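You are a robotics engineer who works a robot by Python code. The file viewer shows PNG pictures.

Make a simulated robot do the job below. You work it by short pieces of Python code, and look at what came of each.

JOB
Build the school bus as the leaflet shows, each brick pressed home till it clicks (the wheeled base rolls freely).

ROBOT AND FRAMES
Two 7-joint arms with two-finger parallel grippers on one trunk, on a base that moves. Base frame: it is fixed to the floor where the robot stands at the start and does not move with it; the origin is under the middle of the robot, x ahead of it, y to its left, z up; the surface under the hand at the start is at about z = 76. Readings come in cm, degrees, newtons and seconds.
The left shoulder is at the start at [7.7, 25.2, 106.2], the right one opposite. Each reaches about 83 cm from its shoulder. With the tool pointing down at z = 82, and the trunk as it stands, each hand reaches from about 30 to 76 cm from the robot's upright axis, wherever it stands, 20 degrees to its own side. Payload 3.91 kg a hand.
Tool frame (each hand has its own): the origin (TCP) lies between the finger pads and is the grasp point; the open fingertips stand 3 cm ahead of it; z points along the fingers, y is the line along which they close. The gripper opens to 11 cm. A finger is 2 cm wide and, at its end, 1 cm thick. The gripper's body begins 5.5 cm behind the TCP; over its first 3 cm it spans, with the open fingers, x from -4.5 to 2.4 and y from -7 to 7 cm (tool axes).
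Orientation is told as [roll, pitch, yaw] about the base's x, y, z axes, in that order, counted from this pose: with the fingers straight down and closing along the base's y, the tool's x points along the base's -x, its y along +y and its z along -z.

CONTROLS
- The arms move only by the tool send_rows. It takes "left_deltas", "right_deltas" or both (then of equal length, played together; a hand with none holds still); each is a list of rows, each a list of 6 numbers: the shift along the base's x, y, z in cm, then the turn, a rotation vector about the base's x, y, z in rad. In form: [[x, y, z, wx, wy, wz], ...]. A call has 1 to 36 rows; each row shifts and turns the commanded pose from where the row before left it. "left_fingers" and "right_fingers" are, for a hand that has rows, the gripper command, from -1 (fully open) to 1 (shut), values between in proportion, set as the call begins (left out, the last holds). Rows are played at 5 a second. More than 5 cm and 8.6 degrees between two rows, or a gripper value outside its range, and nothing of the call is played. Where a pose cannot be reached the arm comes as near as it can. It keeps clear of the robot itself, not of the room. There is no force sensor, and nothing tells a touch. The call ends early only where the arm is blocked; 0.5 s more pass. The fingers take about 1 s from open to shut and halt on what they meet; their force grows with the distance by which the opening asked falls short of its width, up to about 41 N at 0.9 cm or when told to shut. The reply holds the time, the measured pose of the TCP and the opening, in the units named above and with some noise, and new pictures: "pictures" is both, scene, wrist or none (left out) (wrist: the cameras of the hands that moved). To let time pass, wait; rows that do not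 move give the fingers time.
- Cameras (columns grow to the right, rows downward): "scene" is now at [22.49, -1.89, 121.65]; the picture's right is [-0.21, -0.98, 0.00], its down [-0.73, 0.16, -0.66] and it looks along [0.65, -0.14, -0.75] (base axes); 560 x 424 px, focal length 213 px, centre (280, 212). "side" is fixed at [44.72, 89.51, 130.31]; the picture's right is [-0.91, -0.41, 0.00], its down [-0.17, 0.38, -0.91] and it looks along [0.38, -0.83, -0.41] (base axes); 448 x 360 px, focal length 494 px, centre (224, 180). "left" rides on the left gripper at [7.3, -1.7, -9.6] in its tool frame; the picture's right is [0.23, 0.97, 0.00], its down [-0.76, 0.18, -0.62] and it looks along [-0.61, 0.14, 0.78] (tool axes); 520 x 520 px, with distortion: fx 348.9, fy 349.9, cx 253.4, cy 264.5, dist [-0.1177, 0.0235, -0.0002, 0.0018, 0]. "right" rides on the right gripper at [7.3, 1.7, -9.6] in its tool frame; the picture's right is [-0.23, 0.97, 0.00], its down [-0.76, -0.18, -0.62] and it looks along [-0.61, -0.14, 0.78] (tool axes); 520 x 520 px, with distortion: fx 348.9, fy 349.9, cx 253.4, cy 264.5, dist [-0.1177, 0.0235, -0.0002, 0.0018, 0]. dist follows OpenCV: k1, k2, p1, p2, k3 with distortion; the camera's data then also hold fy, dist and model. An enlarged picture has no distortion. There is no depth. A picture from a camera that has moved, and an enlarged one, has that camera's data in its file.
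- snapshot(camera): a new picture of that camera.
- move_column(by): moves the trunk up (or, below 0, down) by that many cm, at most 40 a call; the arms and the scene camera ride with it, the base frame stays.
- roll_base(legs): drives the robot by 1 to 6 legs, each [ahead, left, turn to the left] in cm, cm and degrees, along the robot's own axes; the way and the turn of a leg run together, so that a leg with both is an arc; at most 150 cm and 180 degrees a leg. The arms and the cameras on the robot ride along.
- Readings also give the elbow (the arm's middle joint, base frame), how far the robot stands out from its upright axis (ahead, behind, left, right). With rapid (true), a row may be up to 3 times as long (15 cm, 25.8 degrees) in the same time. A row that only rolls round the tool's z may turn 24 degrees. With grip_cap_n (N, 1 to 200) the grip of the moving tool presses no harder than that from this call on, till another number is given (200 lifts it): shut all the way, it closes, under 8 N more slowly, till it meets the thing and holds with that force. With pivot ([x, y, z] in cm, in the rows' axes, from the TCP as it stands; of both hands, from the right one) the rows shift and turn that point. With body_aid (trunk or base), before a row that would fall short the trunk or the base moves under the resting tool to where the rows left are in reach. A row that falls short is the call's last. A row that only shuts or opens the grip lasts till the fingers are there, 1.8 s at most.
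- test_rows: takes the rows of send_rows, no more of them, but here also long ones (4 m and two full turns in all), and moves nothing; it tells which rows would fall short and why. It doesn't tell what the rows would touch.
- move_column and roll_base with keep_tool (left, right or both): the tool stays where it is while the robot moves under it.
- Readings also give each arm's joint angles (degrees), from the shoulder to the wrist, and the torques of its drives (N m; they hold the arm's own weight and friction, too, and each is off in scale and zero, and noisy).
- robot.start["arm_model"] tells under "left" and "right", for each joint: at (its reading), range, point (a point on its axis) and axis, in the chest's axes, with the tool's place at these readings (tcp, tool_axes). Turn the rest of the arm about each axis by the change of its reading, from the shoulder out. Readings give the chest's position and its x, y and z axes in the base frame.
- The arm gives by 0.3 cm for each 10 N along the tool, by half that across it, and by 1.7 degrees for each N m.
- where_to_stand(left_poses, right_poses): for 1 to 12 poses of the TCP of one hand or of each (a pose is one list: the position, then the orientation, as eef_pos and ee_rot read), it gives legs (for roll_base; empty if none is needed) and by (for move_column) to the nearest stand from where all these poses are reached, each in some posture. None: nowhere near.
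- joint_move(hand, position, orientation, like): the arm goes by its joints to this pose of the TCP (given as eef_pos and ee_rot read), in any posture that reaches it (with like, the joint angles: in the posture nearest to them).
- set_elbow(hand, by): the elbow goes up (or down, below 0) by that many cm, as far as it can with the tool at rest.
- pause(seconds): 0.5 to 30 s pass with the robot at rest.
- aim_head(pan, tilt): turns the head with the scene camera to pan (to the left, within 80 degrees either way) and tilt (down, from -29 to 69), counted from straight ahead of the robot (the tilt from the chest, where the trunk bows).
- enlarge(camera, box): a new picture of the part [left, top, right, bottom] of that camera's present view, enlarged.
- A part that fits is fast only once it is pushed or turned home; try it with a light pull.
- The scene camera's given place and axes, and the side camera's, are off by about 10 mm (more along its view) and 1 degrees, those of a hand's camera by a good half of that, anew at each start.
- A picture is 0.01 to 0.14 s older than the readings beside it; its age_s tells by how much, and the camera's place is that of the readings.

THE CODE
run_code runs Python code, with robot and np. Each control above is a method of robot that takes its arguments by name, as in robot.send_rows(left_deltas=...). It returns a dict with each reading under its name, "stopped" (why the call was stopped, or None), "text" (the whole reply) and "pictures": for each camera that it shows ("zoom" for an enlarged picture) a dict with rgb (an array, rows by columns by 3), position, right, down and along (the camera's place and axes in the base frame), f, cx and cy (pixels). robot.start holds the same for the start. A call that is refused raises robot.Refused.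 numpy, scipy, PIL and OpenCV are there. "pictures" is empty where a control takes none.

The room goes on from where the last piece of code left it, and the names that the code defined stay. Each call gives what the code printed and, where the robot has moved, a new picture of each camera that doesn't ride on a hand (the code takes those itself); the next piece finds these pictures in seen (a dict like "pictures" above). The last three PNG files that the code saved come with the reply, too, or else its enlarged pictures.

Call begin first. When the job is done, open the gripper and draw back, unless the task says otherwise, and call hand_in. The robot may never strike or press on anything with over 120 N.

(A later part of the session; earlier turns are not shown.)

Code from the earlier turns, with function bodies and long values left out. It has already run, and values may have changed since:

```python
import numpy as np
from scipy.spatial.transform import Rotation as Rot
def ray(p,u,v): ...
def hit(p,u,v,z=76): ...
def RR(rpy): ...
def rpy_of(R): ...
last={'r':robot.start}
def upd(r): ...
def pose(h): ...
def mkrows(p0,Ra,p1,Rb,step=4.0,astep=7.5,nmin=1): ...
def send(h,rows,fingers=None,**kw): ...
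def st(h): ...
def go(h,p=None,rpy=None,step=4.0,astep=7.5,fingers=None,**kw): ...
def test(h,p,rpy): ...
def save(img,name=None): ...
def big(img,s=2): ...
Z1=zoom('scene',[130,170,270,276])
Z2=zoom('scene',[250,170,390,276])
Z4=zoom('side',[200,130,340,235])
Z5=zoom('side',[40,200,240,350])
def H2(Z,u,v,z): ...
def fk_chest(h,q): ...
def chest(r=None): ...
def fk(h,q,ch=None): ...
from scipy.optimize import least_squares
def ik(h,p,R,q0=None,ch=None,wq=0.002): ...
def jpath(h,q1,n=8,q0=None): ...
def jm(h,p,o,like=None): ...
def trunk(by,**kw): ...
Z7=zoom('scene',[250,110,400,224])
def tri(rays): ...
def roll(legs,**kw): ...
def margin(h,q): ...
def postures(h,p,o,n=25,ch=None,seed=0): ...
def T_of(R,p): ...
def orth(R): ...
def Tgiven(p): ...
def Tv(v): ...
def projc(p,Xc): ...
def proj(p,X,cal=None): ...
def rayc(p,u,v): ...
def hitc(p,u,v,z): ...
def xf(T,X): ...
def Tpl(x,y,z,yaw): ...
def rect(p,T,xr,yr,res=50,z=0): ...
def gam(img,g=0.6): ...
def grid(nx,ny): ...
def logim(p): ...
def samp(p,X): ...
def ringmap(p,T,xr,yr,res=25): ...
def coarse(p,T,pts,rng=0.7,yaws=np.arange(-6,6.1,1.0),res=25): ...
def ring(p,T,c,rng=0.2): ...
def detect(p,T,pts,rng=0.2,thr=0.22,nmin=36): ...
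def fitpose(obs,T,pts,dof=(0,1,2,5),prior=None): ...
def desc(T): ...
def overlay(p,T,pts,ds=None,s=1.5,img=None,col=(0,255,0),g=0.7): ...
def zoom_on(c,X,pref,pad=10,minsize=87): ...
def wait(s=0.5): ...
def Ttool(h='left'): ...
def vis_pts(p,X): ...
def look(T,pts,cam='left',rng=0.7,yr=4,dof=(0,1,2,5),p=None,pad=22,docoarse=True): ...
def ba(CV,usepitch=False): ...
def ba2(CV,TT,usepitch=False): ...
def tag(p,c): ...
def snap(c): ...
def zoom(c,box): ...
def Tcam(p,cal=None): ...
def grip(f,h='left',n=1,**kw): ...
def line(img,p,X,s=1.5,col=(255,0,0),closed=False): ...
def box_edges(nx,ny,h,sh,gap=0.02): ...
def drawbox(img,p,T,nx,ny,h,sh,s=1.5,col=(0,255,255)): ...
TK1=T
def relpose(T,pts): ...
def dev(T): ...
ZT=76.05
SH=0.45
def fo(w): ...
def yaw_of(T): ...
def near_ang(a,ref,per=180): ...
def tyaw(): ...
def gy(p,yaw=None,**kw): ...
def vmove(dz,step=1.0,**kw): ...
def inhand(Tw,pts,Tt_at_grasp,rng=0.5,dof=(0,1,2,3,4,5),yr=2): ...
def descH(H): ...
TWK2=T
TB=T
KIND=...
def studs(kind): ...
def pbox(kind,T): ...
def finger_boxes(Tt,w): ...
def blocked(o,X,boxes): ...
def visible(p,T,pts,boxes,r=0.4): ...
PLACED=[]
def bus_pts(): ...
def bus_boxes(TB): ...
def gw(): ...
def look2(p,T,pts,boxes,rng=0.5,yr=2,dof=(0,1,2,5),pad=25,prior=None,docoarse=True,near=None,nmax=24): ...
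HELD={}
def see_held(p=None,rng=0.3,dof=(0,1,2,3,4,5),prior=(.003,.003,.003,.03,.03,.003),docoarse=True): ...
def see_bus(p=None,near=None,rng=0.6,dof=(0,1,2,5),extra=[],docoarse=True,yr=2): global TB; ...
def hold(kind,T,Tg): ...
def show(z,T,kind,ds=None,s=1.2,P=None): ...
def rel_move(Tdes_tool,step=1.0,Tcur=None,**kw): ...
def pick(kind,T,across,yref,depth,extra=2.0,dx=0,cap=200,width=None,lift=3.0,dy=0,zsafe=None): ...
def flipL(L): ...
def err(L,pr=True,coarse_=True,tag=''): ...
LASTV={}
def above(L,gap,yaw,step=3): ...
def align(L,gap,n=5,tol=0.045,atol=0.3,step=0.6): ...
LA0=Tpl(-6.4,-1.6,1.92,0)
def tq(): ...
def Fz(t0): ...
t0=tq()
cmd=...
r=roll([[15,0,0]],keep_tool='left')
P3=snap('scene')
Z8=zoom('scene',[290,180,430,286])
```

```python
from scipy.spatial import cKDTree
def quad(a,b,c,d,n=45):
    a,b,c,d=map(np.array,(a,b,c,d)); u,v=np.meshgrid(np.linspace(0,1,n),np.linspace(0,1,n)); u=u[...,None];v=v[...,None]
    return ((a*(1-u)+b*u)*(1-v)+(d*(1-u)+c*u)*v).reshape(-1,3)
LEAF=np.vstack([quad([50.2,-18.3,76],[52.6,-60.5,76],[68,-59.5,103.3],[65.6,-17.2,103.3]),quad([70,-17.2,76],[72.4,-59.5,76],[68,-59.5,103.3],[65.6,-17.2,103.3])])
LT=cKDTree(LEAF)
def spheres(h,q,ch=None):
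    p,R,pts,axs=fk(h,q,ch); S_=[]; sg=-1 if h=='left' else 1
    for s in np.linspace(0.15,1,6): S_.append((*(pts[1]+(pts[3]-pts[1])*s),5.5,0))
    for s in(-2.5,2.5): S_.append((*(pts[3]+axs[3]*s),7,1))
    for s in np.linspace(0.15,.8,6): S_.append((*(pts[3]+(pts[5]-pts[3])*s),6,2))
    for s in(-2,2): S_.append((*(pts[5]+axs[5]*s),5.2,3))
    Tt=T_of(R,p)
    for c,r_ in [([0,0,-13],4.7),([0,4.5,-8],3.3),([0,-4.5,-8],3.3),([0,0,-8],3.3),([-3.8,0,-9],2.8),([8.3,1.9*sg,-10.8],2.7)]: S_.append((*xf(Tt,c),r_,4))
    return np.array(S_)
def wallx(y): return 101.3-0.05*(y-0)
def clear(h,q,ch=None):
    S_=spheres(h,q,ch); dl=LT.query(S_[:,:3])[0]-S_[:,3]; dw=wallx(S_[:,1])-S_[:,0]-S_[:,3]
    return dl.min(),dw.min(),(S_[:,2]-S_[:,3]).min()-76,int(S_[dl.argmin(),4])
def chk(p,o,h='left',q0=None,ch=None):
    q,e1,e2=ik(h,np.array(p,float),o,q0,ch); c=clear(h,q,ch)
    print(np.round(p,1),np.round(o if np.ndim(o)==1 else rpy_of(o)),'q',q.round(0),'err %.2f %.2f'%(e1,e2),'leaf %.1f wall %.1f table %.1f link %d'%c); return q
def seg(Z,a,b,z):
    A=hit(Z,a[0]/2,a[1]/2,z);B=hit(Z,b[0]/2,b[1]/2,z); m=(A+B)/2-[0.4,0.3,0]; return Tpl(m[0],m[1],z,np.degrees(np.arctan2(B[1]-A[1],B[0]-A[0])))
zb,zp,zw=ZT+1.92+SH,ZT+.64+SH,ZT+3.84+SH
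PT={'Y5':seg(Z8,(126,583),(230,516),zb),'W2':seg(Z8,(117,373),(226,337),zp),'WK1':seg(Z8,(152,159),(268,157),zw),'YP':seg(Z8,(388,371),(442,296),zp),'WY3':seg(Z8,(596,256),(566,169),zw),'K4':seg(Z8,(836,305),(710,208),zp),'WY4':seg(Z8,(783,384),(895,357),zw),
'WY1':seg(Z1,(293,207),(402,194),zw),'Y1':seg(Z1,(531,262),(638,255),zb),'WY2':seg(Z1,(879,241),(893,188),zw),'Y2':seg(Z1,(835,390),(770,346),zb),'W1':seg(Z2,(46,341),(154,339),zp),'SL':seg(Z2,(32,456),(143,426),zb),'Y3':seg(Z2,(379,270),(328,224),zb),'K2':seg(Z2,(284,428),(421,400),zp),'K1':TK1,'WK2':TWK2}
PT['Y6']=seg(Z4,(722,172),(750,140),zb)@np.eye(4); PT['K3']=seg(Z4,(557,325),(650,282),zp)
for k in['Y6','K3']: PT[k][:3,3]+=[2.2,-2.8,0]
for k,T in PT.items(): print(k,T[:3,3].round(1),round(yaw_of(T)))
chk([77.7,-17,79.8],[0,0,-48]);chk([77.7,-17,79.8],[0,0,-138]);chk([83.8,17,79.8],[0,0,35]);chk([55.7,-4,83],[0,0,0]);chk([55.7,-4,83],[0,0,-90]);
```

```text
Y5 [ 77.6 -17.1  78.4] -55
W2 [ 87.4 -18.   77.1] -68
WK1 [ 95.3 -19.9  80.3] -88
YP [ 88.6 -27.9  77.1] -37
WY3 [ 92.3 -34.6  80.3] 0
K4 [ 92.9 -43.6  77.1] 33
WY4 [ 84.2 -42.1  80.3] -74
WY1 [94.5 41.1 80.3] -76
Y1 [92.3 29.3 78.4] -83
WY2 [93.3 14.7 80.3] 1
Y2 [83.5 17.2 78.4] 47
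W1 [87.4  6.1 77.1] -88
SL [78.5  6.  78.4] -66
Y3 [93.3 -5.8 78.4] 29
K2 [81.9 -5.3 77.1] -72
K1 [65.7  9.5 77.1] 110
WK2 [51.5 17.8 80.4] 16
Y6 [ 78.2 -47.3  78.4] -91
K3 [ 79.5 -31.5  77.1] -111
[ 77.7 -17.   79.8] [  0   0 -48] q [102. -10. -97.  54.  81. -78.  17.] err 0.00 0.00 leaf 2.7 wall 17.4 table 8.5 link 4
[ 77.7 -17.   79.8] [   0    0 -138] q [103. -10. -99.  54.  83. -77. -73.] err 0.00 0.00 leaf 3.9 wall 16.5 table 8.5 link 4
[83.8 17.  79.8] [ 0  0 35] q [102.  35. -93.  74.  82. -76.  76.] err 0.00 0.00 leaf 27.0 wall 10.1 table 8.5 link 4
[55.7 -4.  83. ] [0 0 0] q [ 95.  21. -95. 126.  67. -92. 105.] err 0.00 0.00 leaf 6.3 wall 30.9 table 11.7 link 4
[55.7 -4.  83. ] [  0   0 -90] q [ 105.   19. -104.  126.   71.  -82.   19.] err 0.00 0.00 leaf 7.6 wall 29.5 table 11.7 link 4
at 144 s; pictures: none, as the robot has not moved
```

```python
from scipy.spatial.transform import Slerp
def pathclear(h,p1,R1,n=6):
    p0,Ra=pose(h); q=np.array(last['r'][h+'_joint angles']); w=Rot.from_matrix(R1@Ra.T).as_rotvec(); worst=[99,99,0]
    for s in np.linspace(0,1,n+1)[1:]:
        q,e1,e2=ik(h,p0+(np.array(p1)-p0)*s,Rot.from_rotvec(w*s).as_matrix()@Ra,q); c=clear(h,q)
        worst=[min(worst[0],c[0]),min(worst[1],c[1]),max(worst[2],e1+e2*.2)]
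    return worst
_go=go
def go(h,p=None,rpy=None,minclear=1.5,**kw):
    p0,Ra=pose(h); p1=p0 if p is None else np.array(p,float); Rb=Ra if rpy is None else (RR(rpy) if np.ndim(rpy)==1 else rpy)
    w=pathclear(h,p1,Rb,int(max(2,np.linalg.norm(p1-p0)/4)))
    if min(w[:2])<minclear or w[2]>0.5: raise Exception('path not clear %s to %s'%(np.round(w,1),np.round(p1,1)))
    r=_go(h,p1,Rb,**kw)
    if r['stopped'] or np.linalg.norm(pose(h)[0]-p1)>0.8: raise Exception('move ended short: '+str(r['stopped'])+str(pose(h)[0]))
    return r
gy([76,-6,90],-55)
save(pick('brick',PT['Y5'],True,-55,1.25))
print(clear('left',last['r']['left_joint angles']))
LA1=Tpl(0,-1.6,1.92,0)
gy([76,-6,88],-70); above(LA1,3,-90); print(align(LA1,2.7,n=2,tol=.08))
```

```text
part xyz [ 77.681 -16.969  78.403] rpy [  0.    0.  -54.9] 8 / 8 0.0009
part xyz [ 77.768 -17.208  78.463] rpy [  0.   0. -55.] 8 / 8 0.0015
in hand: xyz [-0.063 -0.002 -1.278] yaw -0.17 tilt(y,x) [-0.33  0.13] 8 / 8 0.0009 w 3.02
(np.float64(2.7572633925978405), np.float64(17.449668240080666), np.float64(11.330712114429602), 4)
 d [-0.173 -0.171  3.089] rot [-0.42  0.71  0.27] | n 8 17 / 17 rms 0.002 0.003 | bus [57.32  2.28 79.68] 89.8 | Hz 1.281
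 d [-0.029 -0.022  2.644] rot [ 0.13 -0.42  0.26] | n 8 16 / 16 rms 0.002 0.005 | bus [57.36  2.45 79.76] 89.72 | Hz 1.279
True
at 157 s; pictures: scene, side, im0046.png
```

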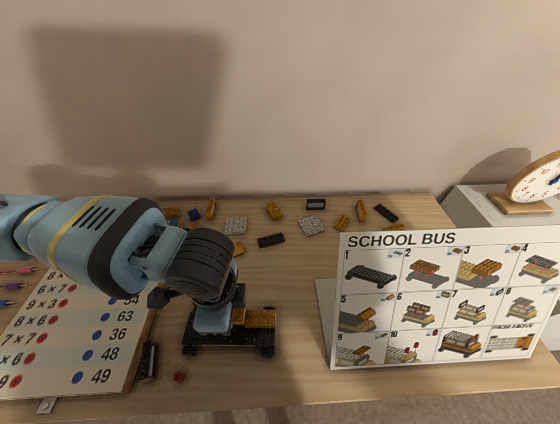

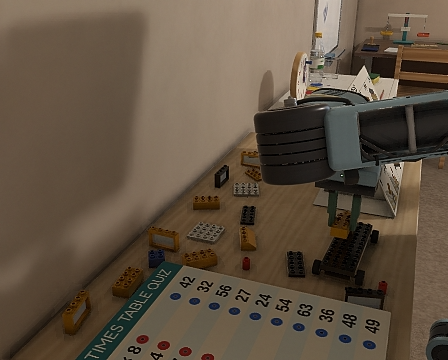

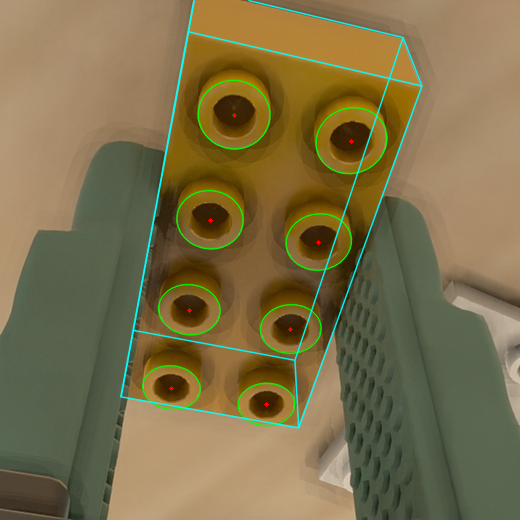

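```python
def press(L,maxover=2.3,step=0.3,lat=0.12):
    d,w,ok=err(L,pr=False,coarse_=False); t0=tq(); cmd=d[2]; Hz0=HELD['H'][2,3]
    s=cmd-0.15; vmove(-s,step=.25); cmd-=s
    while True:
        wait(); d,w,ok=err(L,pr=False,coarse_=False)
        print('  cmd %.2f'%cmd,'d',d.round(3),'rot',w.round(2),'F',Fz(t0).round(0),'slip %.2f'%(Hz0-HELD['H'][2,3]),'bus',TB[:3,3].round(2),ok)
        if ok and d[2]<0.06: res=True;break
        if not ok or d[2]-cmd>maxover or np.abs(d[:2]).max()>lat or Hz0-HELD['H'][2,3]>0.15 or np.abs(w[:2]).max()>2.5: res=False;break
        vmove(-step); cmd-=step
    up=d[2]-cmd+(Hz0-HELD['H'][2,3])*-1; vmove(max(up-0.05,0),step=.4); wait(); d,w,ok=err(L,coarse_=False,tag='unloaded')
    return res
def release(name,L,extra=0.9,up=6):
    k=HELD['kind']; grip(fo(gw()+extra+0.15)); HELD.clear(); PLACED.append((name,k,L)); vmove(1.5,step=.75); vmove(up-1.5,step=2)
def lower(L,away,gap=0.7):
    La=Tpl(away[0],away[1],0,0)@L
    align(La,gap,n=2,tol=0.1,step=0.5); return align(L,gap)
La=Tpl(0.2,0,0,0)@LA1; align(La,2.6,n=2,tol=.08)
print(lower(LA1,(0.2,0)))
ok=press(LA1); print(ok)
save(overlay(LASTV['zb'],TB,LASTV['Pb'],LASTV['db'],s=1))
```

```text
d [-0.227 -0.024  2.65 ] rot [ 0.09 -0.42  0.26] | n 8 17 / 17 rms 0.002 0.004 | bus [57.35  2.45 79.76] 89.72 | Hz 1.276
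 d [-0.003 -0.016  2.641] rot [0.05 0.2  0.28] | n 8 16 / 17 rms 0.002 0.005 | bus [57.38  2.54 79.71] 89.79 | Hz 1.28
 d [-0.002 -0.013  2.635] rot [0.05 0.18 0.27] | n 8 17 / 18 rms 0.002 0.004 | bus [57.39  2.54 79.72] 89.81 | Hz 1.279
 d [-0.034  0.032  0.774] rot [-0.06  0.16  0.3 ] | n 8 16 / 16 rms 0.002 0.004 | bus [57.32  2.48 79.6 ] 89.69 | Hz 1.281
 d [0.166 0.034 0.772] rot [-0.08  0.18  0.29] | n 8 16 / 16 rms 0.002 0.004 | bus [57.32  2.48 79.6 ] 89.69 | Hz 1.282
 d [0.01  0.018 0.618] rot [-0.07  0.18  0.31] | n 8 15 / 15 rms 0.002 0.004 | bus [57.41  2.31 79.73] 89.68 | Hz 1.283
 d [ 0.022 -0.001  0.619] rot [0.17 0.22 0.26] | n 8 15 / 16 rms 0.002 0.007 | bus [57.39  2.3  79.73] 89.82 | Hz 1.28
 d [-0.041 -0.003  0.718] rot [0.19 0.14 0.25] | n 8 15 / 16 rms 0.002 0.005 | bus [57.39  2.34 79.61] 89.94 | Hz 1.282
True
  cmd 0.15 d [-0.011 -0.013  0.334] rot [0.   0.26 0.05] F [-0.  0.  4.] slip 0.00 bus [57.24  2.38 79.62] True
  cmd -0.15 d [-0.007 -0.003  0.302] rot [-0.2   0.45  0.04] F [-0.  1. 10.] slip 0.00 bus [57.3   2.35 79.78] True
  cmd -0.45 d [-0.008 -0.009  0.275] rot [-0.07  0.49  0.  ] F [-2.  2. 15.] slip -0.00 bus [57.3   2.32 79.78] True
  cmd -0.75 d [-0.002 -0.007 -0.004] rot [-0.11  0.56  0.  ] F [-2. -1. 14.] slip -0.00 bus [57.4   2.29 79.63] True
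unloaded d [-0.003 -0.008 -0.002] rot [-0.15  0.48  0.01] | n 8 15 / 16 rms 0.002 0.004 | bus [57.34  2.37 79.68] 89.8 | Hz 1.281
True
at 168 s; pictures: scene, side, im0047.png
```

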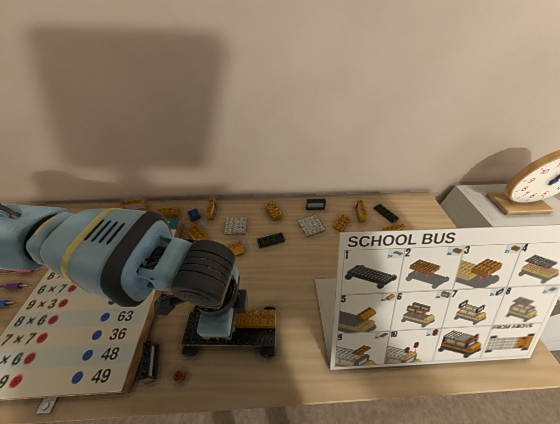

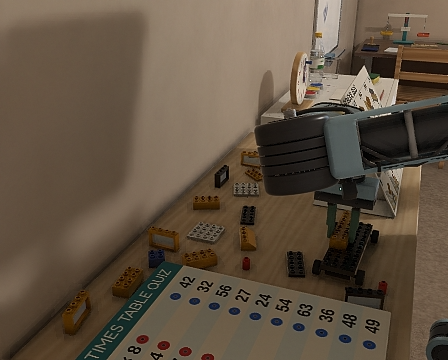

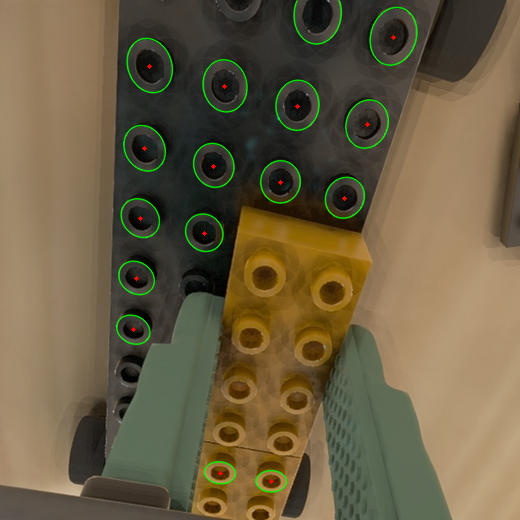

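```python
release('A1',LA1)
gy([68,10,91],-60,fingers=-1); go('left',[83,19,90],[0,0,-20]); wait(); st('left')
p=snap('left'); PQ=p; save(big(p['rgb'],1.6))
for k,kind in [('Y2','brick'),('Y1','brick'),('WY2','win')]:
    T,z,ds,rms,P=look2(p,PT[k],studs(kind),[],rng=1.0,yr=10,pad=40); print(k,desc(T),len(ds),len(P),rms)
    if rms<0.02 and len(ds)>=3: PT[k]=T
```

```text
left [82.9, 18.91, 89.92] [-0.1, -0.4, -20.1] w 10.99 q [113.1, 41.6, -94.4, 83.8, 88.2, -83.0, 22.1] t 174.4
Y2 xyz [83.13  16.819 78.354] rpy [ 0.    0.   46.38] 8 8 0.0013724954761708621
Y1 xyz [91.545 28.831 78.299] rpy [  0.     0.   -80.98] 2 2 1.8224776881492656e-14
WY2 xyz [92.595 14.475 80.259] rpy [0.   0.   0.79] 4 4 0.0005518786590112773
at 174 s; pictures: scene, side, im0048.png
```

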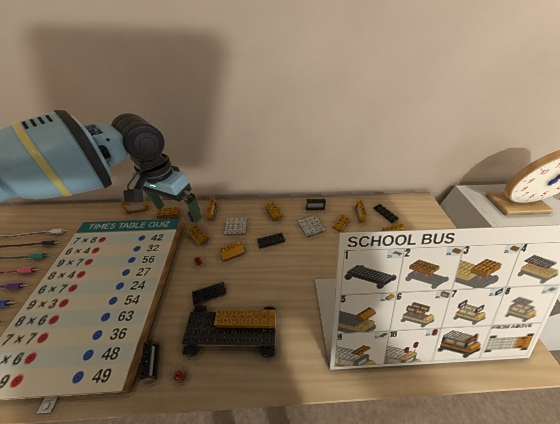

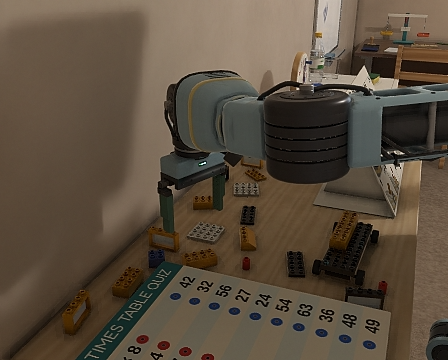

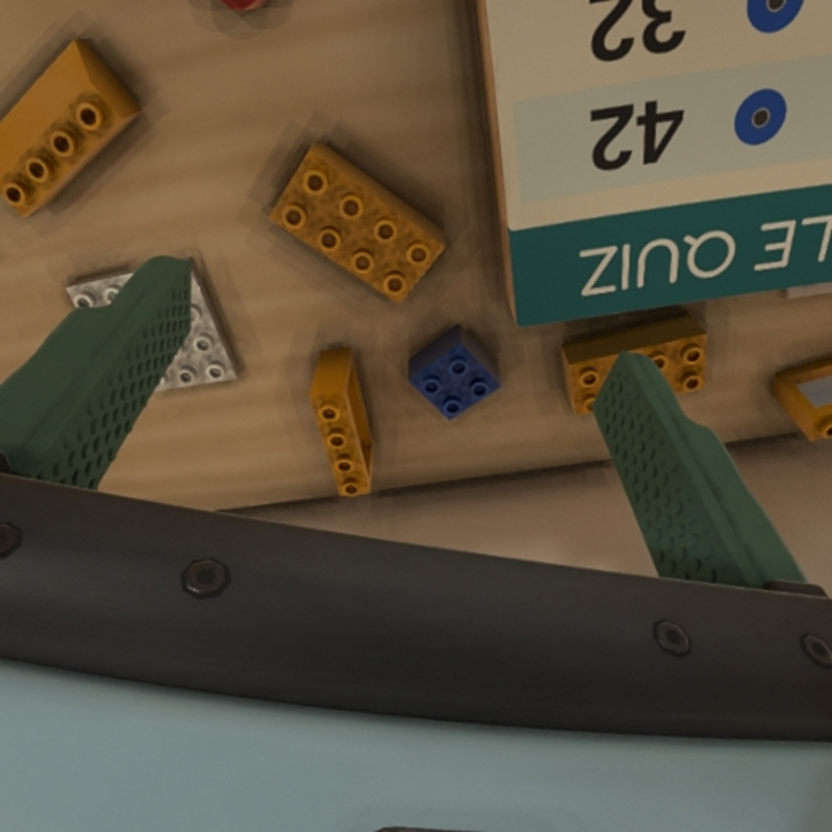

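```python
print('quiz corner',tri([rayc(PQ,520/1.6,327/1.6),ray(Z1,686/2,295/2),ray(Z5,556/2,298/2)]), tri([rayc(PQ,520/1.6,327/1.6),ray(Z1,686/2,295/2)]))
for z_ in(78,79): print(hitc(PQ,520/1.6,327/1.6,z_),hitc(PQ,481/1.6,0,z_))
print('back edge',hitc(PQ,215/1.6,511/1.6,ZT),hitc(PQ,790/1.6,437/1.6,ZT))
print('blue',hitc(PQ,455/1.6,388/1.6,zb))
print(xf(PT['Y2'],[[3.2+1.8,1,0],[3.2+1.8,-1,0]]))
```

```text
quiz corner [87.50837723 23.27970546 78.98215141] [86.73031663 22.86491678 80.40786361]
[88.17004967 23.15909496 78.        ] [75.88254816 22.1044316  78.        ]
[87.58649926 23.00848727 79.        ] [75.86848229 22.00270403 79.        ]
back edge [100.19386211   4.25208967  76.05      ] [98.23210578 39.27127843 76.05      ]
blue [90.80141822 20.07657598 78.42      ]
[[85.85511053 21.12885419 78.35426291]
 [87.30297746 19.74911459 78.35426291]]
at 174 s; pictures: none, as the robot has not moved
```

```python
save(pick('brick',PT['Y2'],False,-45,1.25,extra=1.4))
LB0=Tpl(-6.4,1.6,1.92,0)
gy([76,10,89],-30); print(test('left',[55.7,-4,83],[0,0,0]))
La=Tpl(0,0.2,0,0)@LB0
above(La,3,0); print(align(La,2.6,n=2,tol=.08)); st('left')
save(overlay(LASTV['zb'],TB,LASTV['Pb'],LASTV['db'],s=1))
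```

```text
part xyz [83.065 16.854 78.468] rpy [ 0.    0.   46.26] 8 / 8 0.0011
part xyz [83.036 16.903 78.495] rpy [ 0.    0.   46.17] 8 / 8 0.0025
in hand: xyz [-0.15   0.001 -1.289] yaw 89.81 tilt(y,x) [-0.42 -0.23] 8 / 8 0.0007 w 6.25
every row is in reach
 d [ 0.114 -0.151  3.156] rot [-0.93  0.16 -0.36] | n 8 19 / 20 rms 0.002 0.002 | bus [57.31  2.27 79.76] 89.79 | Hz 1.293
 d [-0.034 -0.021  2.575] rot [0.15 0.15 0.13] | n 8 23 / 23 rms 0.002 0.004 | bus [57.33  2.29 79.67] 89.82 | Hz 1.294
True
left [55.69, -4.14, 85.46] [0.0, 0.9, 0.1] w 6.25 q [103.8, 19.8, -98.1, 127.0, 74.1, -87.1, 108.3] t 186.3
at 186 s; pictures: scene, side, im0049.png, im0050.png
```

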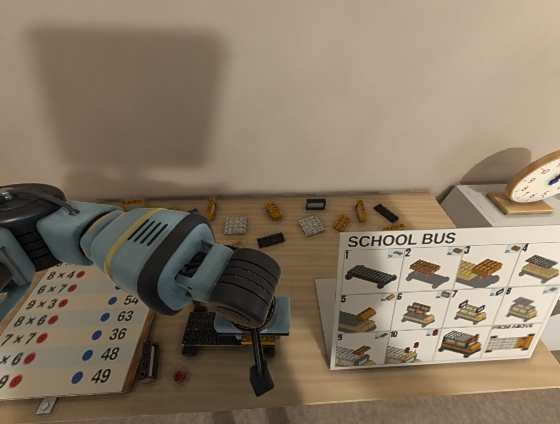

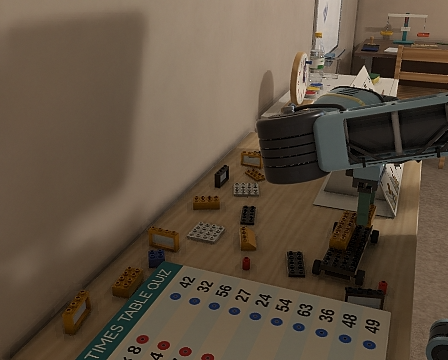

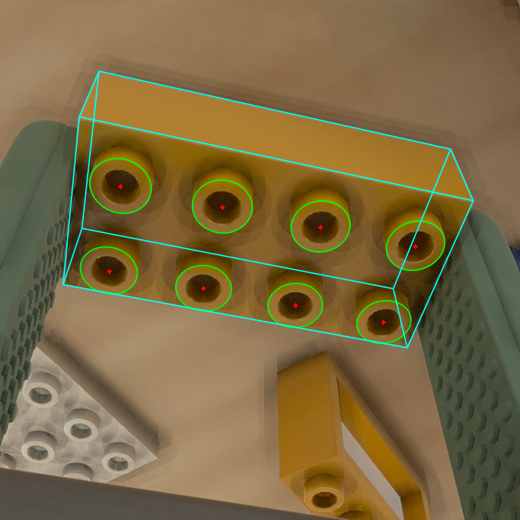

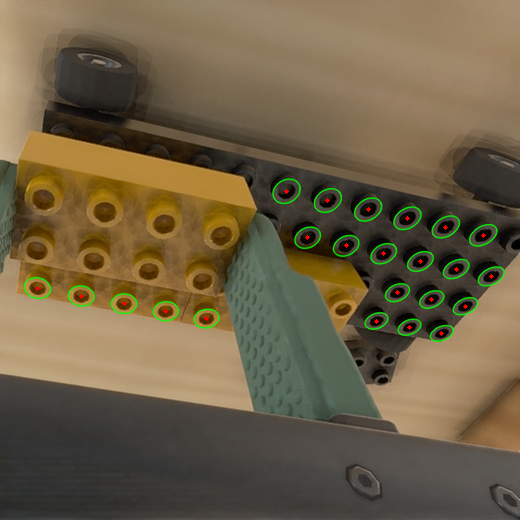

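```python
print(lower(LB0,(0,0.2)))
ok=press(LB0); print(ok)
if ok: release('B0',LB0)
gy([60,0,90],-60); wait(); T,z,ds,rms,P=see_bus(); print(desc(T),len(ds),len(P),rms)
save(overlay(z,TB,P,ds,s=1))
```

```text
d [-0.035 -0.021  2.576] rot [0.13 0.11 0.14] | n 8 23 / 23 rms 0.002 0.004 | bus [57.33  2.29 79.67] 89.82 | Hz 1.295
 d [-0.026  0.039  0.769] rot [0.13 0.2  0.11] | n 8 23 / 24 rms 0.003 0.004 | bus [57.3   2.24 79.65] 89.82 | Hz 1.296
 d [-0.023  0.242  0.768] rot [0.17 0.18 0.11] | n 8 23 / 24 rms 0.003 0.003 | bus [57.31  2.24 79.65] 89.83 | Hz 1.296
 d [-0.02  -0.019  0.76 ] rot [0.1  0.16 0.12] | n 8 22 / 23 rms 0.002 0.003 | bus [57.27  2.31 79.69] 89.82 | Hz 1.299
True
  cmd 0.15 d [ 0.02  -0.06   0.316] rot [-0.22  0.27 -0.04] F [ 2. -1.  2.] slip -0.00 bus [57.19  2.09 79.57] True
  cmd -0.15 d [ 0.019 -0.07   0.26 ] rot [-0.22  0.27 -0.  ] F [ 1. -0.  9.] slip -0.00 bus [57.27  2.1  79.72] True
  cmd -0.45 d [ 0.025 -0.063  0.215] rot [ 0.13  0.48 -0.08] F [-1. -1. 15.] slip 0.00 bus [57.24  2.06 79.65] True
  cmd -0.75 d [ 0.02  -0.056  0.024] rot [-0.1   0.32 -0.06] F [-2. -1. 16.] slip 0.00 bus [57.4   1.98 79.65] True
unloaded d [ 0.02  -0.069 -0.002] rot [-0.16  0.23 -0.01] | n 8 24 / 24 rms 0.002 0.005 | bus [57.27  2.23 79.74] 89.87 | Hz 1.297
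True
xyz [57.326  2.297 79.6  ] rpy [ 0.    0.   89.88] 34 34 0.01015730125236717
at 200 s; pictures: scene, side, im0051.png
```

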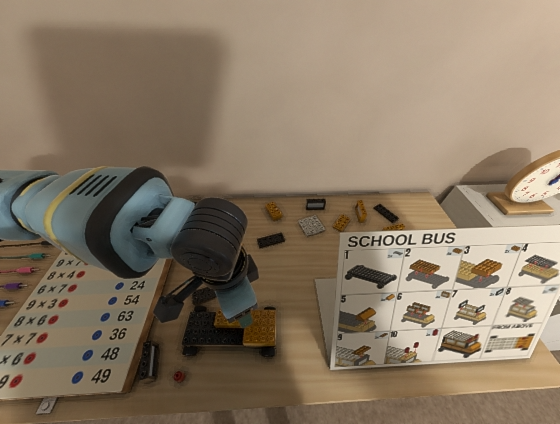

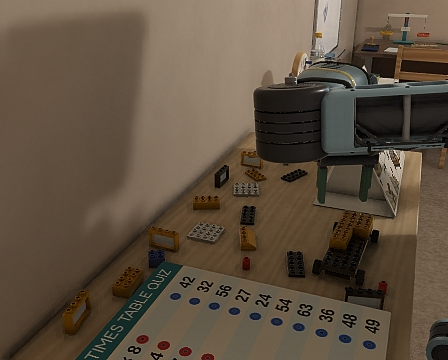

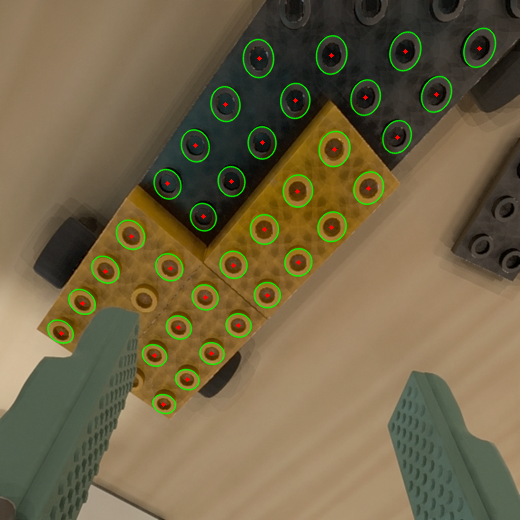

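```python
def audit(names=None,p=None,sv=False):
    p=p or snap('left'); B=bus_boxes(TB); out={}
    for n,k,L in [('base','base',np.eye(4))]+PLACED:
        if names and n not in names: continue
        pts=xf(L,studs(k)); ok=visible(p,TB,pts,B+finger_boxes(p['Tt'],gw()))
        if ok.sum()<3: continue
        T,z,ds,rms,P=look2(p,TB@L,studs(k)[ok],[],docoarse=False,pad=30)
        if rms>1: continue
        E=np.linalg.inv(TB)@T; out[n]=E
        print(n,'d',(E[:3,3]-L[:3,3]).round(3),'yaw %.2f'%near_ang(yaw_of(E)-yaw_of(L),0),len(ds),'/',len(P),'rms %.4f'%rms)
    return out
audit()
gy([56,2,90],-160); wait(); see_bus(); audit()
gy([58,0,90],0); wait(); see_bus(); audit()
save(np.zeros((8,8,3)))
```

```text
base d [ 0.005  0.003 -0.003] yaw -0.08 14 / 14 rms 0.0035
A0 d [-0.013 -0.006 -0.008] yaw -0.06 7 / 7 rms 0.0013
A1 d [0.002 0.011 0.06 ] yaw 0.04 8 / 8 rms 0.0059
B0 d [ 0.041 -0.041  0.118] yaw 0.14 6 / 6 rms 0.0031
base d [-0.006  0.008 -0.003] yaw -0.05 23 / 23 rms 0.0030
A0 d [-0.013  0.005  0.012] yaw -0.03 8 / 8 rms 0.0010
A1 d [-0.004 -0.008  0.058] yaw -0.10 8 / 8 rms 0.0072
B0 d [ 0.035 -0.07   0.135] yaw 0.26 4 / 4 rms 0.0065
base d [ 0.01   0.008 -0.008] yaw -0.12 22 / 22 rms 0.0036
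A0 d [0.008 0.009 0.017] yaw -0.13 7 / 7 rms 0.0012
A1 d [ 0.006 -0.001  0.022] yaw -0.13 8 / 8 rms 0.0007
B0 d [ 0.023 -0.027  0.071] yaw 0.06 8 / 8 rms 0.0023
at 209 s; pictures: scene, side, im0052.png
```

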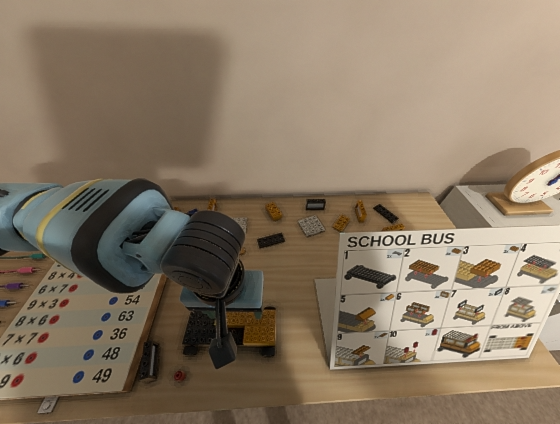

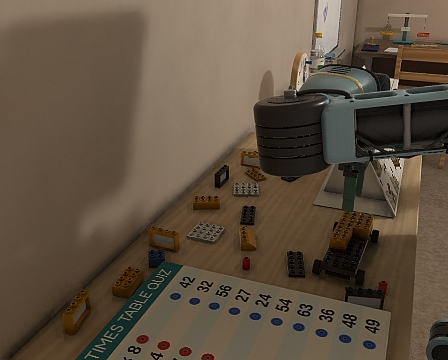

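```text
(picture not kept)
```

```python
def view_all(names=None):
    """detections of every visible stud, in a few enlarged pictures from this camera pose"""
    p=snap('left'); B=bus_boxes(TB)+finger_boxes(p['Tt'],gw()); V=[]
    for n,k,L in [('base','base',np.eye(4))]+PLACED:
        if names and n not in names: continue
        pts=xf(L,studs(k)); ok=visible(p,TB,pts,B)
        if ok.sum()<1: continue
        z=zoom_on('left',xf(TB,pts[ok]),p,pad=30); idx=np.where(ok)[0]
        ds=detect(z,TB,pts[ok],rng=0.25); V.append((n,z,[(idx[d[0]],)+d[1:] for d in ds]))
    return TB.copy(),V
def joint_audit(views,ref):
    names=[n for n in dict.fromkeys(n for _,V in views for n,_,ds in V if ds) if n not in ref]
    PP={n:(k,L) for n,k,L in [('base','base',np.eye(4))]+PLACED}; nv=len(views)
    def f(x):
        e=[]
        for i,(T0,V) in enumerate(views):
            T=T0@Tv(x[6*i:6*i+6]); e.append(x[6*i:6*i+6]*np.array([.001]*3+[.3,.3,.001]))
            for n,z,ds in V:
                if not ds: continue
                k,L=PP[n]
                if n in names: j=6*(nv+names.index(n)); L=L@Tv(x[j:j+6])
                X=xf(T@L,studs(k)[[d[0] for d in ds]]); dist=np.linalg.norm(X-Tcam(z)[:3,3],axis=1)
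                e.append(((proj(z,X)-np.array([d[1] for d in ds]))*dist[:,None]/z['f']).ravel())
        e.append(x[6*nv:]*0.002); return np.concatenate(e)
    s=least_squares(f,np.zeros(6*(nv+len(names))),loss='soft_l1',f_scale=0.01); print('rms %.4f'%np.std(s.fun))
    for j,n in enumerate(names):
        v=s.x[6*(nv+j):6*(nv+j)+6]; k,L=PP[n]; E=L@Tv(v); nx,ny,h=KIND[k]
        C=np.array([[a*nx*.8,b*ny*.8,0] for a,b in[(-1,-1),(-1,1),(1,-1),(1,1)]])
        print(n,'d',(E[:3,3]-L[:3,3]).round(3),'rot',np.degrees(v[3:]).round(2),'corner z',(xf(E,C)-xf(L,C))[:,2].round(3))
views=[]
for pp,yw in [([58,0,90],0),([57,-1,89],-90),([56,0,90],-175)]:
    gy(pp,yw); wait(); see_bus(); views.append(view_all())
joint_audit(views,['base'])
ps=snap('scene')
go('left',[62,12,92],[0,0,-90]); ps=snap('scene'); z=zoom_on('scene',xf(TB,[[-10,4,0],[4,-4,2]]),ps,pad=5,minsize=60); save(big(z['rgb'],1.5))
ps=snap('side'); z=zoom_on('side',xf(TB,[[-10,4,0],[4,-4,2]]),ps,pad=15,minsize=60); save(big(z['rgb'],1.5))
```

```text
rms 0.0041
A0 d [ 0.002 -0.009  0.036] rot [ 0.27 -0.01 -0.02] corner z [0.028 0.043 0.029 0.044]
A1 d [-0.002 -0.01   0.024] rot [ 0.44  0.05 -0.  ] corner z [0.014 0.039 0.009 0.034]
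B0 d [ 0.01  -0.05   0.083] rot [1.13 0.3  0.1 ] corner z [0.068 0.131 0.034 0.098]
at 219 s; pictures: scene, side, im0053.png, im0054.png
```

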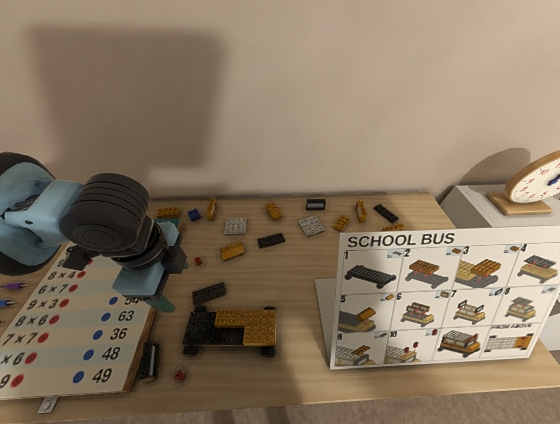

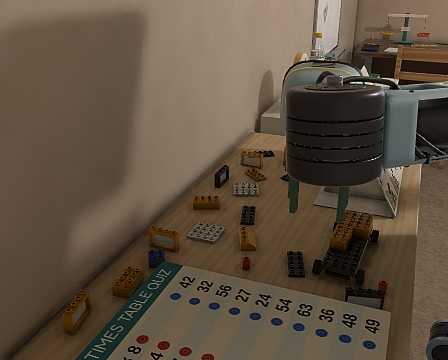

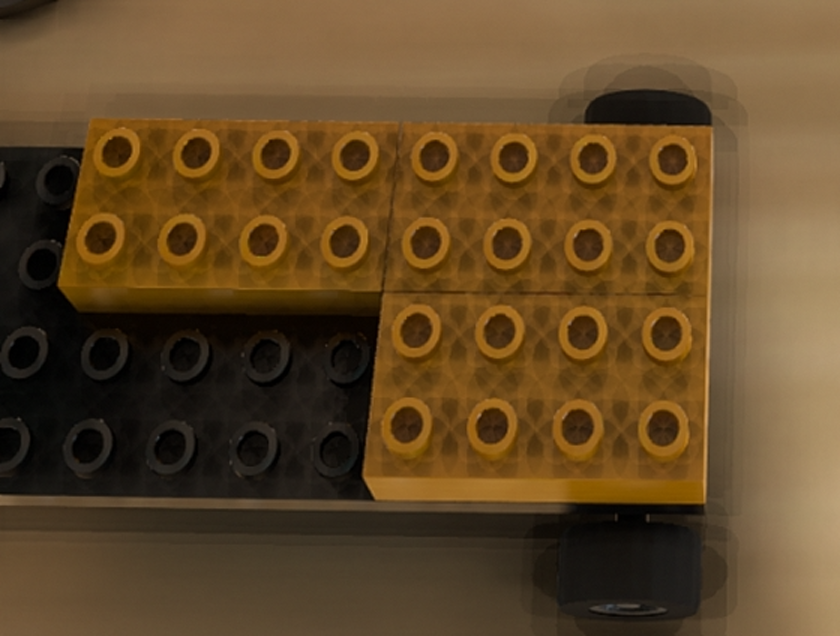

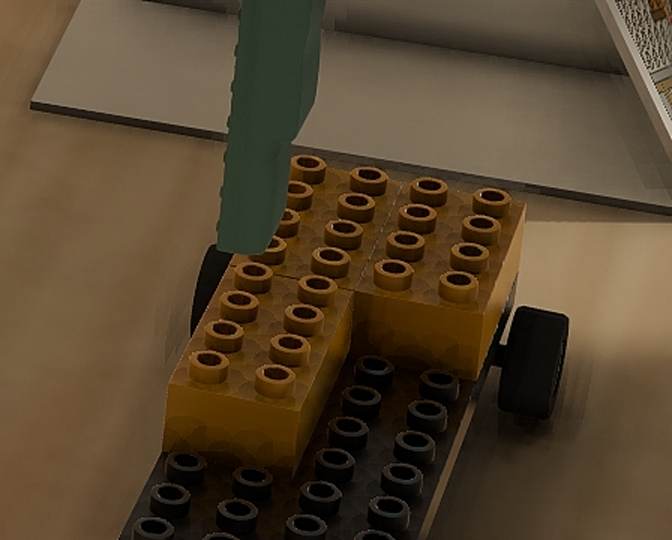

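```python
def poke(x,y,ztop,over=1.8,yaw=None,pr=True,hover=1.2,relook=True):
    """shut fingertips press on the bus at local x,y where the stud tops are at local ztop"""
    yaw=tyaw() if yaw is None else yaw
    gy(xf(TB,[x,y,ztop+3+hover]),yaw,step=1.5,fingers=1); wait()
    if relook:
        T,z,ds,rms,P=see_bus(near=xf(TB,[x,y,ztop]),rng=0.6)
        if rms>0.04 or len(ds)<3: raise Exception('bus not seen')
    Tt=T_of(RR([0,0,yaw]),xf(TB,[x,y,ztop+3+0.15])); rel_move(Tt,0.5); wait(); t0=tq(); z0=pose('left')[0][2]
    vmove(-0.15-over,step=0.25); wait(); F=Fz(t0); z1=pose('left')[0][2]
    vmove(0.15+over,step=0.4); vmove(hover-0.15,step=1.0)
    if pr: print('poke',x,y,'F',F.round(0),'sunk %.2f'%(z0-0.15-z1),'bus',TB[:3,3].round(2))
def full_audit(ref=['base'],names=None,poses=[(0.5,-2,0),(0,-3,-90),(-1,-2,-175)],zoff=10.5):
    views=[]
    for dx,dy,yw in poses:
        gy(TB[:3,3]+[dx,dy,zoff],yw,fingers=-1); wait(); see_bus(); views.append(view_all(names))
    joint_audit(views,ref)
gy([56,-2,88],-90,fingers=1); wait(); see_bus()
poke(-7.8,1.9,1.92,yaw=-90); poke(-4.8,1.9,1.92)
full_audit()
save(np.zeros((8,8,3)))
```

```text
poke -7.8 1.9 F [-5.  0. 36.] sunk 0.23 bus [57.27  2.37 79.75]
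poke -4.8 1.9 F [-1.  1. 34.] sunk -0.09 bus [57.34  2.36 79.66]
rms 0.0044
A0 d [ 0.001 -0.006  0.035] rot [ 0.2  -0.05 -0.02] corner z [0.026 0.038 0.032 0.043]
A1 d [-0.005 -0.008  0.024] rot [ 0.54  0.09 -0.04] corner z [0.014 0.044 0.003 0.033]
B0 d [ 0.002 -0.002  0.036] rot [-0.22  0.02  0.02] corner z [0.043 0.031 0.041 0.029]
at 246 s; pictures: scene, side, im0055.png
```

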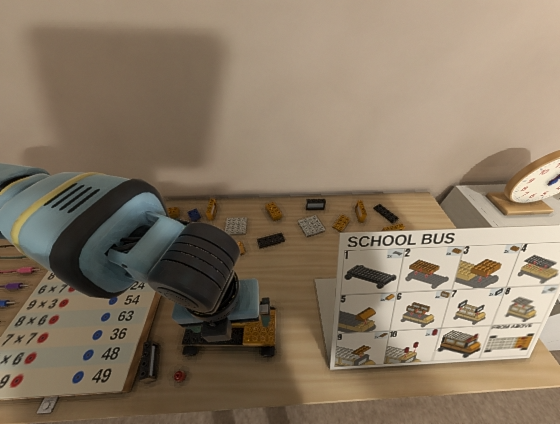

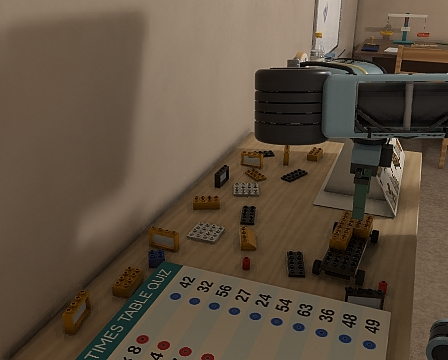

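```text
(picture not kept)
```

```python
gy([58,2,88],-90,fingers=1); wait(); see_bus()
poke(-1.6,-1.6,1.92,yaw=-90); poke(1.6,-1.6,1.92); poke(-6.4,-1.6,1.92)
vmove(5,step=2)
def grasp_pose(T,yw,tilt,zlow,dx=0,dy=0):
    R=RR([0,tilt,yw]); a=np.radians(yw); hd=np.array([np.cos(a),np.sin(a),0]); sd=np.array([-np.sin(a),np.cos(a),0])
    tip=np.array([T[0,3],T[1,3],zlow+abs(np.sin(np.radians(tilt)))])+dx*hd+dy*sd
    return T_of(R,tip-3*R[:,2])
KOF={'Y':'brick','K':'p25','W1':'p44','W2':'p44','YP':'p24','WY':'win','WK':'win','SL':'slope'}
def kind_of(n): return KOF.get(n) or KOF.get(n[:2]) or KOF[n[0]]
def options(n,h='left',ch=None,tilts=(0,20,30,40),q0=None,top=4):
    T=PT[n]; out=[]
    for k in range(4):
        yw=near_ang(yaw_of(T)+90*k,-90,360)
        for t in tilts:
            for sg in([1] if t==0 else[1,-1]):
                G=grasp_pose(T,yw,sg*t,ZT+0.3); qs=np.array(q0 if q0 is not None else [105,20,-97,80,82,-80,0.]); qs[6]=np.clip(yw+65,-165,165) if h=='left' else np.clip(-yw+65,-165,165)
                q,e1,e2=ik(h,G[:3,3],G[:3,:3],qs,ch)
                if e1<.05 and e2<.1:
                    c=clear(h,q,ch); out.append((min(c[0],c[1],c[2]-3,(q[3]-15)/5,margin(h,q).min()/2),'across' if k%2==0 else 'ends',round(yw),sg*t,q.round(0),np.round(c,1)))
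    out.sort(key=lambda o:-min(o[0],4)+abs(o[3])/40)
    for o in out[:top]: print(n,round(o[0],1),*o[1:])
    if not out: print(n,'none')
for n in['Y3','Y1','WY1','WY2','W1','W2','K2','WK1','YP','K3']: options(n,top=3)
save(np.zeros((8,8,3)))
```

```text
poke -1.6 -1.6 F [-3.  2. 34.] sunk 0.11 bus [57.41  2.36 79.67]
poke 1.6 -1.6 F [-0.  0. 34.] sunk 0.04 bus [57.3   2.3  79.62]
poke -6.4 -1.6 F [-4.  1. 35.] sunk 0.11 bus [57.2   2.38 79.63]
Y3 3.5 across -151 30 [ 103.  -10. -109.   38.   63.  -67.  -90.] [10.3  6.1  6.5  2. ]
Y3 3.0 across 29 -30 [ 103.  -10. -109.   38.   63.  -67.   90.] [10.3  7.9  6.   2. ]
Y3 3.0 ends -61 -30 [ 96.   9. -84.  46.  88. -51. -30.] [19.6  3.3  6.   4. ]
Y1 4.7 ends 7 -20 [102.  42. -97.  65.  75. -54.  37.] [41.9  5.3  7.7  3. ]
Y1 3.5 ends -173 30 [ 102.   47. -101.   75.   61.  -45. -129.] [40.5  4.7  6.5  3. ]
Y1 3.0 ends 7 -30 [ 102.   47. -101.   75.   61.  -45.   51.] [40.5  7.5  6.   3. ]
WY1 3.0 ends 14 -30 [100.  47. -97.  55.  75. -41.  32.] [44.   4.6  6.   0. ]
WY1 2.5 ends 14 -20 [ 99.  39. -91.  38.  85. -53.  16.] [43.1  2.5  7.7  0. ]
WY1 2.1 ends -166 30 [ 100.   47.  -97.   55.   75.  -41. -147.] [44.1  2.1  6.5  0. ]
WY2 4.7 across 1 -20 [103.  29. -99.  68.  70. -57.  48.] [29.1  5.7  7.7  4. ]
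WY2 3.5 across -179 30 [ 102.   33. -100.   77.   54.  -52. -119.] [28.   4.9  6.5  3. ]
WY2 3.0 across 1 -30 [ 102.   33. -100.   77.   54.  -52.   61.] [28.   7.9  6.   3. ]
W1 5.1 across -88 0 [102.  16. -95.  56.  84. -75. -47.] [24.   5.8  8.1  3. ]
W1 5.1 ends 2 0 [102.  16. -95.  56.  84. -75.  43.] [21.3  7.   8.1  4. ]
W1 4.7 across -88 20 [ 104.    2. -104.   43.   78.  -86.  -44.] [18.9  5.9  7.7  3. ]
W2 4.2 across -68 -20 [ 98. -10. -90.  36.  85. -59. -24.] [10.2  8.5  7.7  4. ]
W2 3.0 across -68 -30 [ 95.  -1. -88.  50.  83. -50. -21.] [9.7 9.1 6.  4. ]
W2 0.5 across -68 -40 [ 92.   5. -85.  57.  82. -41. -22.] [9.3 9.6 3.5 4. ]
K2 5.1 across -72 0 [102.   7. -97.  63.  81. -76. -14.] [10.8 12.   8.1  4. ]
K2 5.1 ends 18 0 [102.   7. -97.  63.  81. -76.  76.] [ 7.4 12.8  8.1  4. ]
K2 5.1 ends -162 0 [ 102.    7.  -97.   63.   81.  -76. -104.] [12.   9.5  8.1  4. ]
WK1 none
YP 1.3 across -217 40 [  96.  -18. -101.   39.   57.  -38. -142.] [ 1.3 12.1  4.9  2. ]
YP 0.5 across -37 -40 [  96.  -18. -101.   39.   57.  -38.   38.] [ 1.3 13.4  3.5  2. ]
K3 none
at 273 s; pictures: scene, side, im0056.png
```

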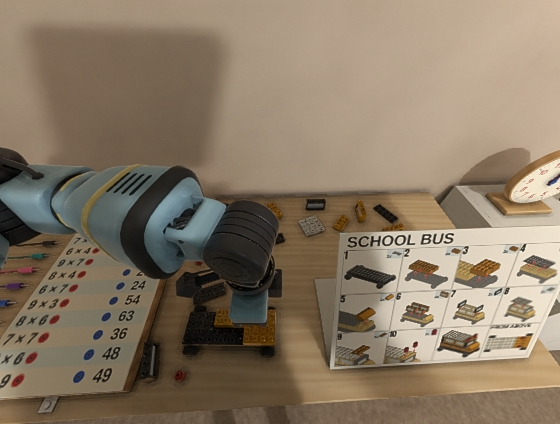

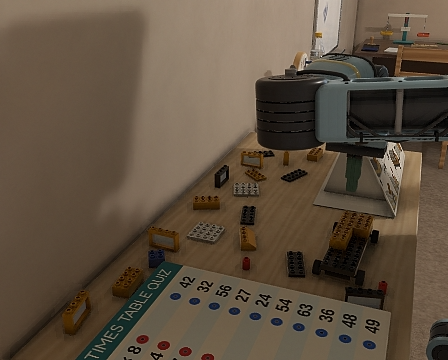

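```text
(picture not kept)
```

```python
def gt(G,dz=0,**kw): return go('left',G[:3,3]+[0,0,dz],G[:3,:3],**kw)
def pickt(name,across,yref,tilt,zlow,extra=1.6,cap=25,lift=4.0,dx=0,hov=3.0,rng=1.0,yr=8):
    """tilted pick; zlow: height of the finger's lowest corner above the part's bottom"""
    HELD.clear(); kind=kind_of(name); T=PT[name]; pts=studs(kind); nx,ny,h=KIND[kind]; off=0 if across else 90; width=(ny if across else nx)*1.6
    yw=near_ang(yaw_of(T)+off,yref)
    gt(grasp_pose(T,yw,tilt,T[2,3]+hov,dx),fingers=fo(min(11,max(width+extra,7.5)))); wait()
    for it in range(2):
        T2,z,ds,rms,P=look2(snap('left'),T,pts,[],rng=rng if it==0 else .4,yr=yr if it==0 else 1,pad=45); print('part',desc(T2),len(ds),'/',len(P),round(rms,4))
        if len(ds)<max(3,len(P)-1) or rms>0.02 or abs(T2[2,3]-(ZT+h+SH))>0.4: save(show(z,T2,kind,ds)); save(snap('left')['rgb']); raise Exception('part not found')
        T=T2; PT[name]=T; yw=near_ang(yaw_of(T)+off,yw)
        if it==0: gt(grasp_pose(T,yw,tilt,T[2,3]+0.6,dx),fingers=fo(width+extra),step=1.5); wait()
    G=grasp_pose(T,yw,tilt,T[2,3]-SH-h+zlow,dx); rel_move(G,0.7)
    grip(1,grip_cap_n=cap); wait(); hold(kind,T,G); H0=HELD['H'].copy(); HELD['name']=name
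    vmove(lift); wait()
    T,z,ds,rms,P=see_held(); print('held',desc(T),len(ds),'/',len(P),round(rms,4),'w',gw())
    return show(z,T,kind,ds,s=1)
def put_pose(x,y,yw):
    """tool pose that stands the held part upright on the desk at x,y, the tool heading about yw"""
    H=HELD['H']; h=KIND[HELD['kind']][2]; Tc=Ttool(); Tp=Tc@H
    ty=np.degrees(np.arctan2(-Tc[0,1],Tc[1,1])); py=yaw_of(Tp)+(yw-ty)
    Tw=Tpl(x,y,ZT+h+SH,py); return Tw@np.linalg.inv(H),Tw
def put(x,y,yw,hov=4,extra=1.4):
    G,Tw=put_pose(x,y,yw); name=HELD.get('name'); kind=HELD['kind']
    gt(G,hov); wait(); see_held(); G,Tw=put_pose(x,y,yw)
    gt(G,0.6,step=1); wait(); rel_move(T_of(G[:3,:3],G[:3,3]+[0,0,-0.02]),0.3); wait()
    grip(fo(gw()+extra)); HELD.clear(); vmove(1.5,step=.75); vmove(KIND[kind][2]+2.5,step=1.5); grip(fo(max(gw(),7.5))); wait()
    T,z,ds,rms,P=look2(snap('left'),Tw,studs(kind),[],rng=.7,yr=3,pad=45,dof=(0,1,2,5) if kind!='red' else (0,1)); print('put',desc(T),len(ds),'/',len(P),round(rms,4))
    if name: PT[name]=T
    return show(z,T,kind,ds,s=1)
PT['Y1']=Tpl(91.6,28.9,zb,-82)
gy([72,18,90],-20,fingers=fo(8))
save(pickt('Y1',False,0,-20,0.4)); st('left'); print(clear('left',last['r']['left_joint angles']))
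```

```text
part xyz [91.512 28.808 78.317] rpy [  0.     0.   -80.96] 8 / 8 0.001
part xyz [91.546 28.872 78.407] rpy [  0.     0.   -80.99] 8 / 8 0.0007
held xyz [91.461 28.879 82.425] rpy [ -0.07  -0.01 -80.91] 8 / 8 0.0006 w 6.31
left [90.45, 28.73, 83.62] [-0.3, -20.1, 9.2] w 6.31 q [103.8, 45.6, -91.7, 72.8, 71.3, -61.3, 41.7] t 283.3
(np.float64(41.16372774819189), np.float64(6.102501902435191), np.float64(11.709899621098828), 4)
at 283 s; pictures: scene, side, im0057.png
```

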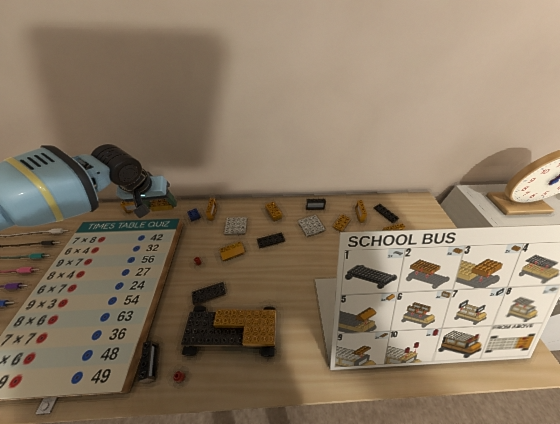

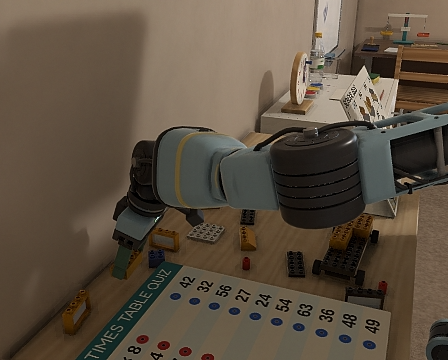

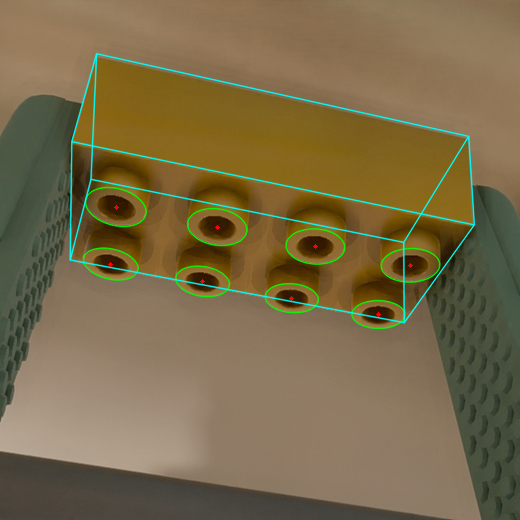

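```python
vmove(4,step=2)
img1=put(71,-3,-45)
T=PT['Y1']; gy([70,-2,88],near_ang(yaw_of(T),-110))
img2=pick('brick',T,True,-110,-0.04,extra=1.2,cap=12,width=2.54)
save(np.hstack([img1,img2]))
```

```text
put xyz [71.108 -3.033 78.423] rpy [   0.     0.  -135.1] 8 / 8 0.001
part xyz [71.203 -2.978 78.339] rpy [   0.      0.   -135.02] 8 / 8 0.0017
part xyz [71.235 -3.033 78.374] rpy [   0.      0.   -135.07] 8 / 8 0.0026
in hand: xyz [ 0.097 -0.005 -2.687] yaw -0.01 tilt(y,x) [-0.86  0.43] 5 / 5 0.001 w 2.51
at 303 s; pictures: scene, side, im0058.png
```

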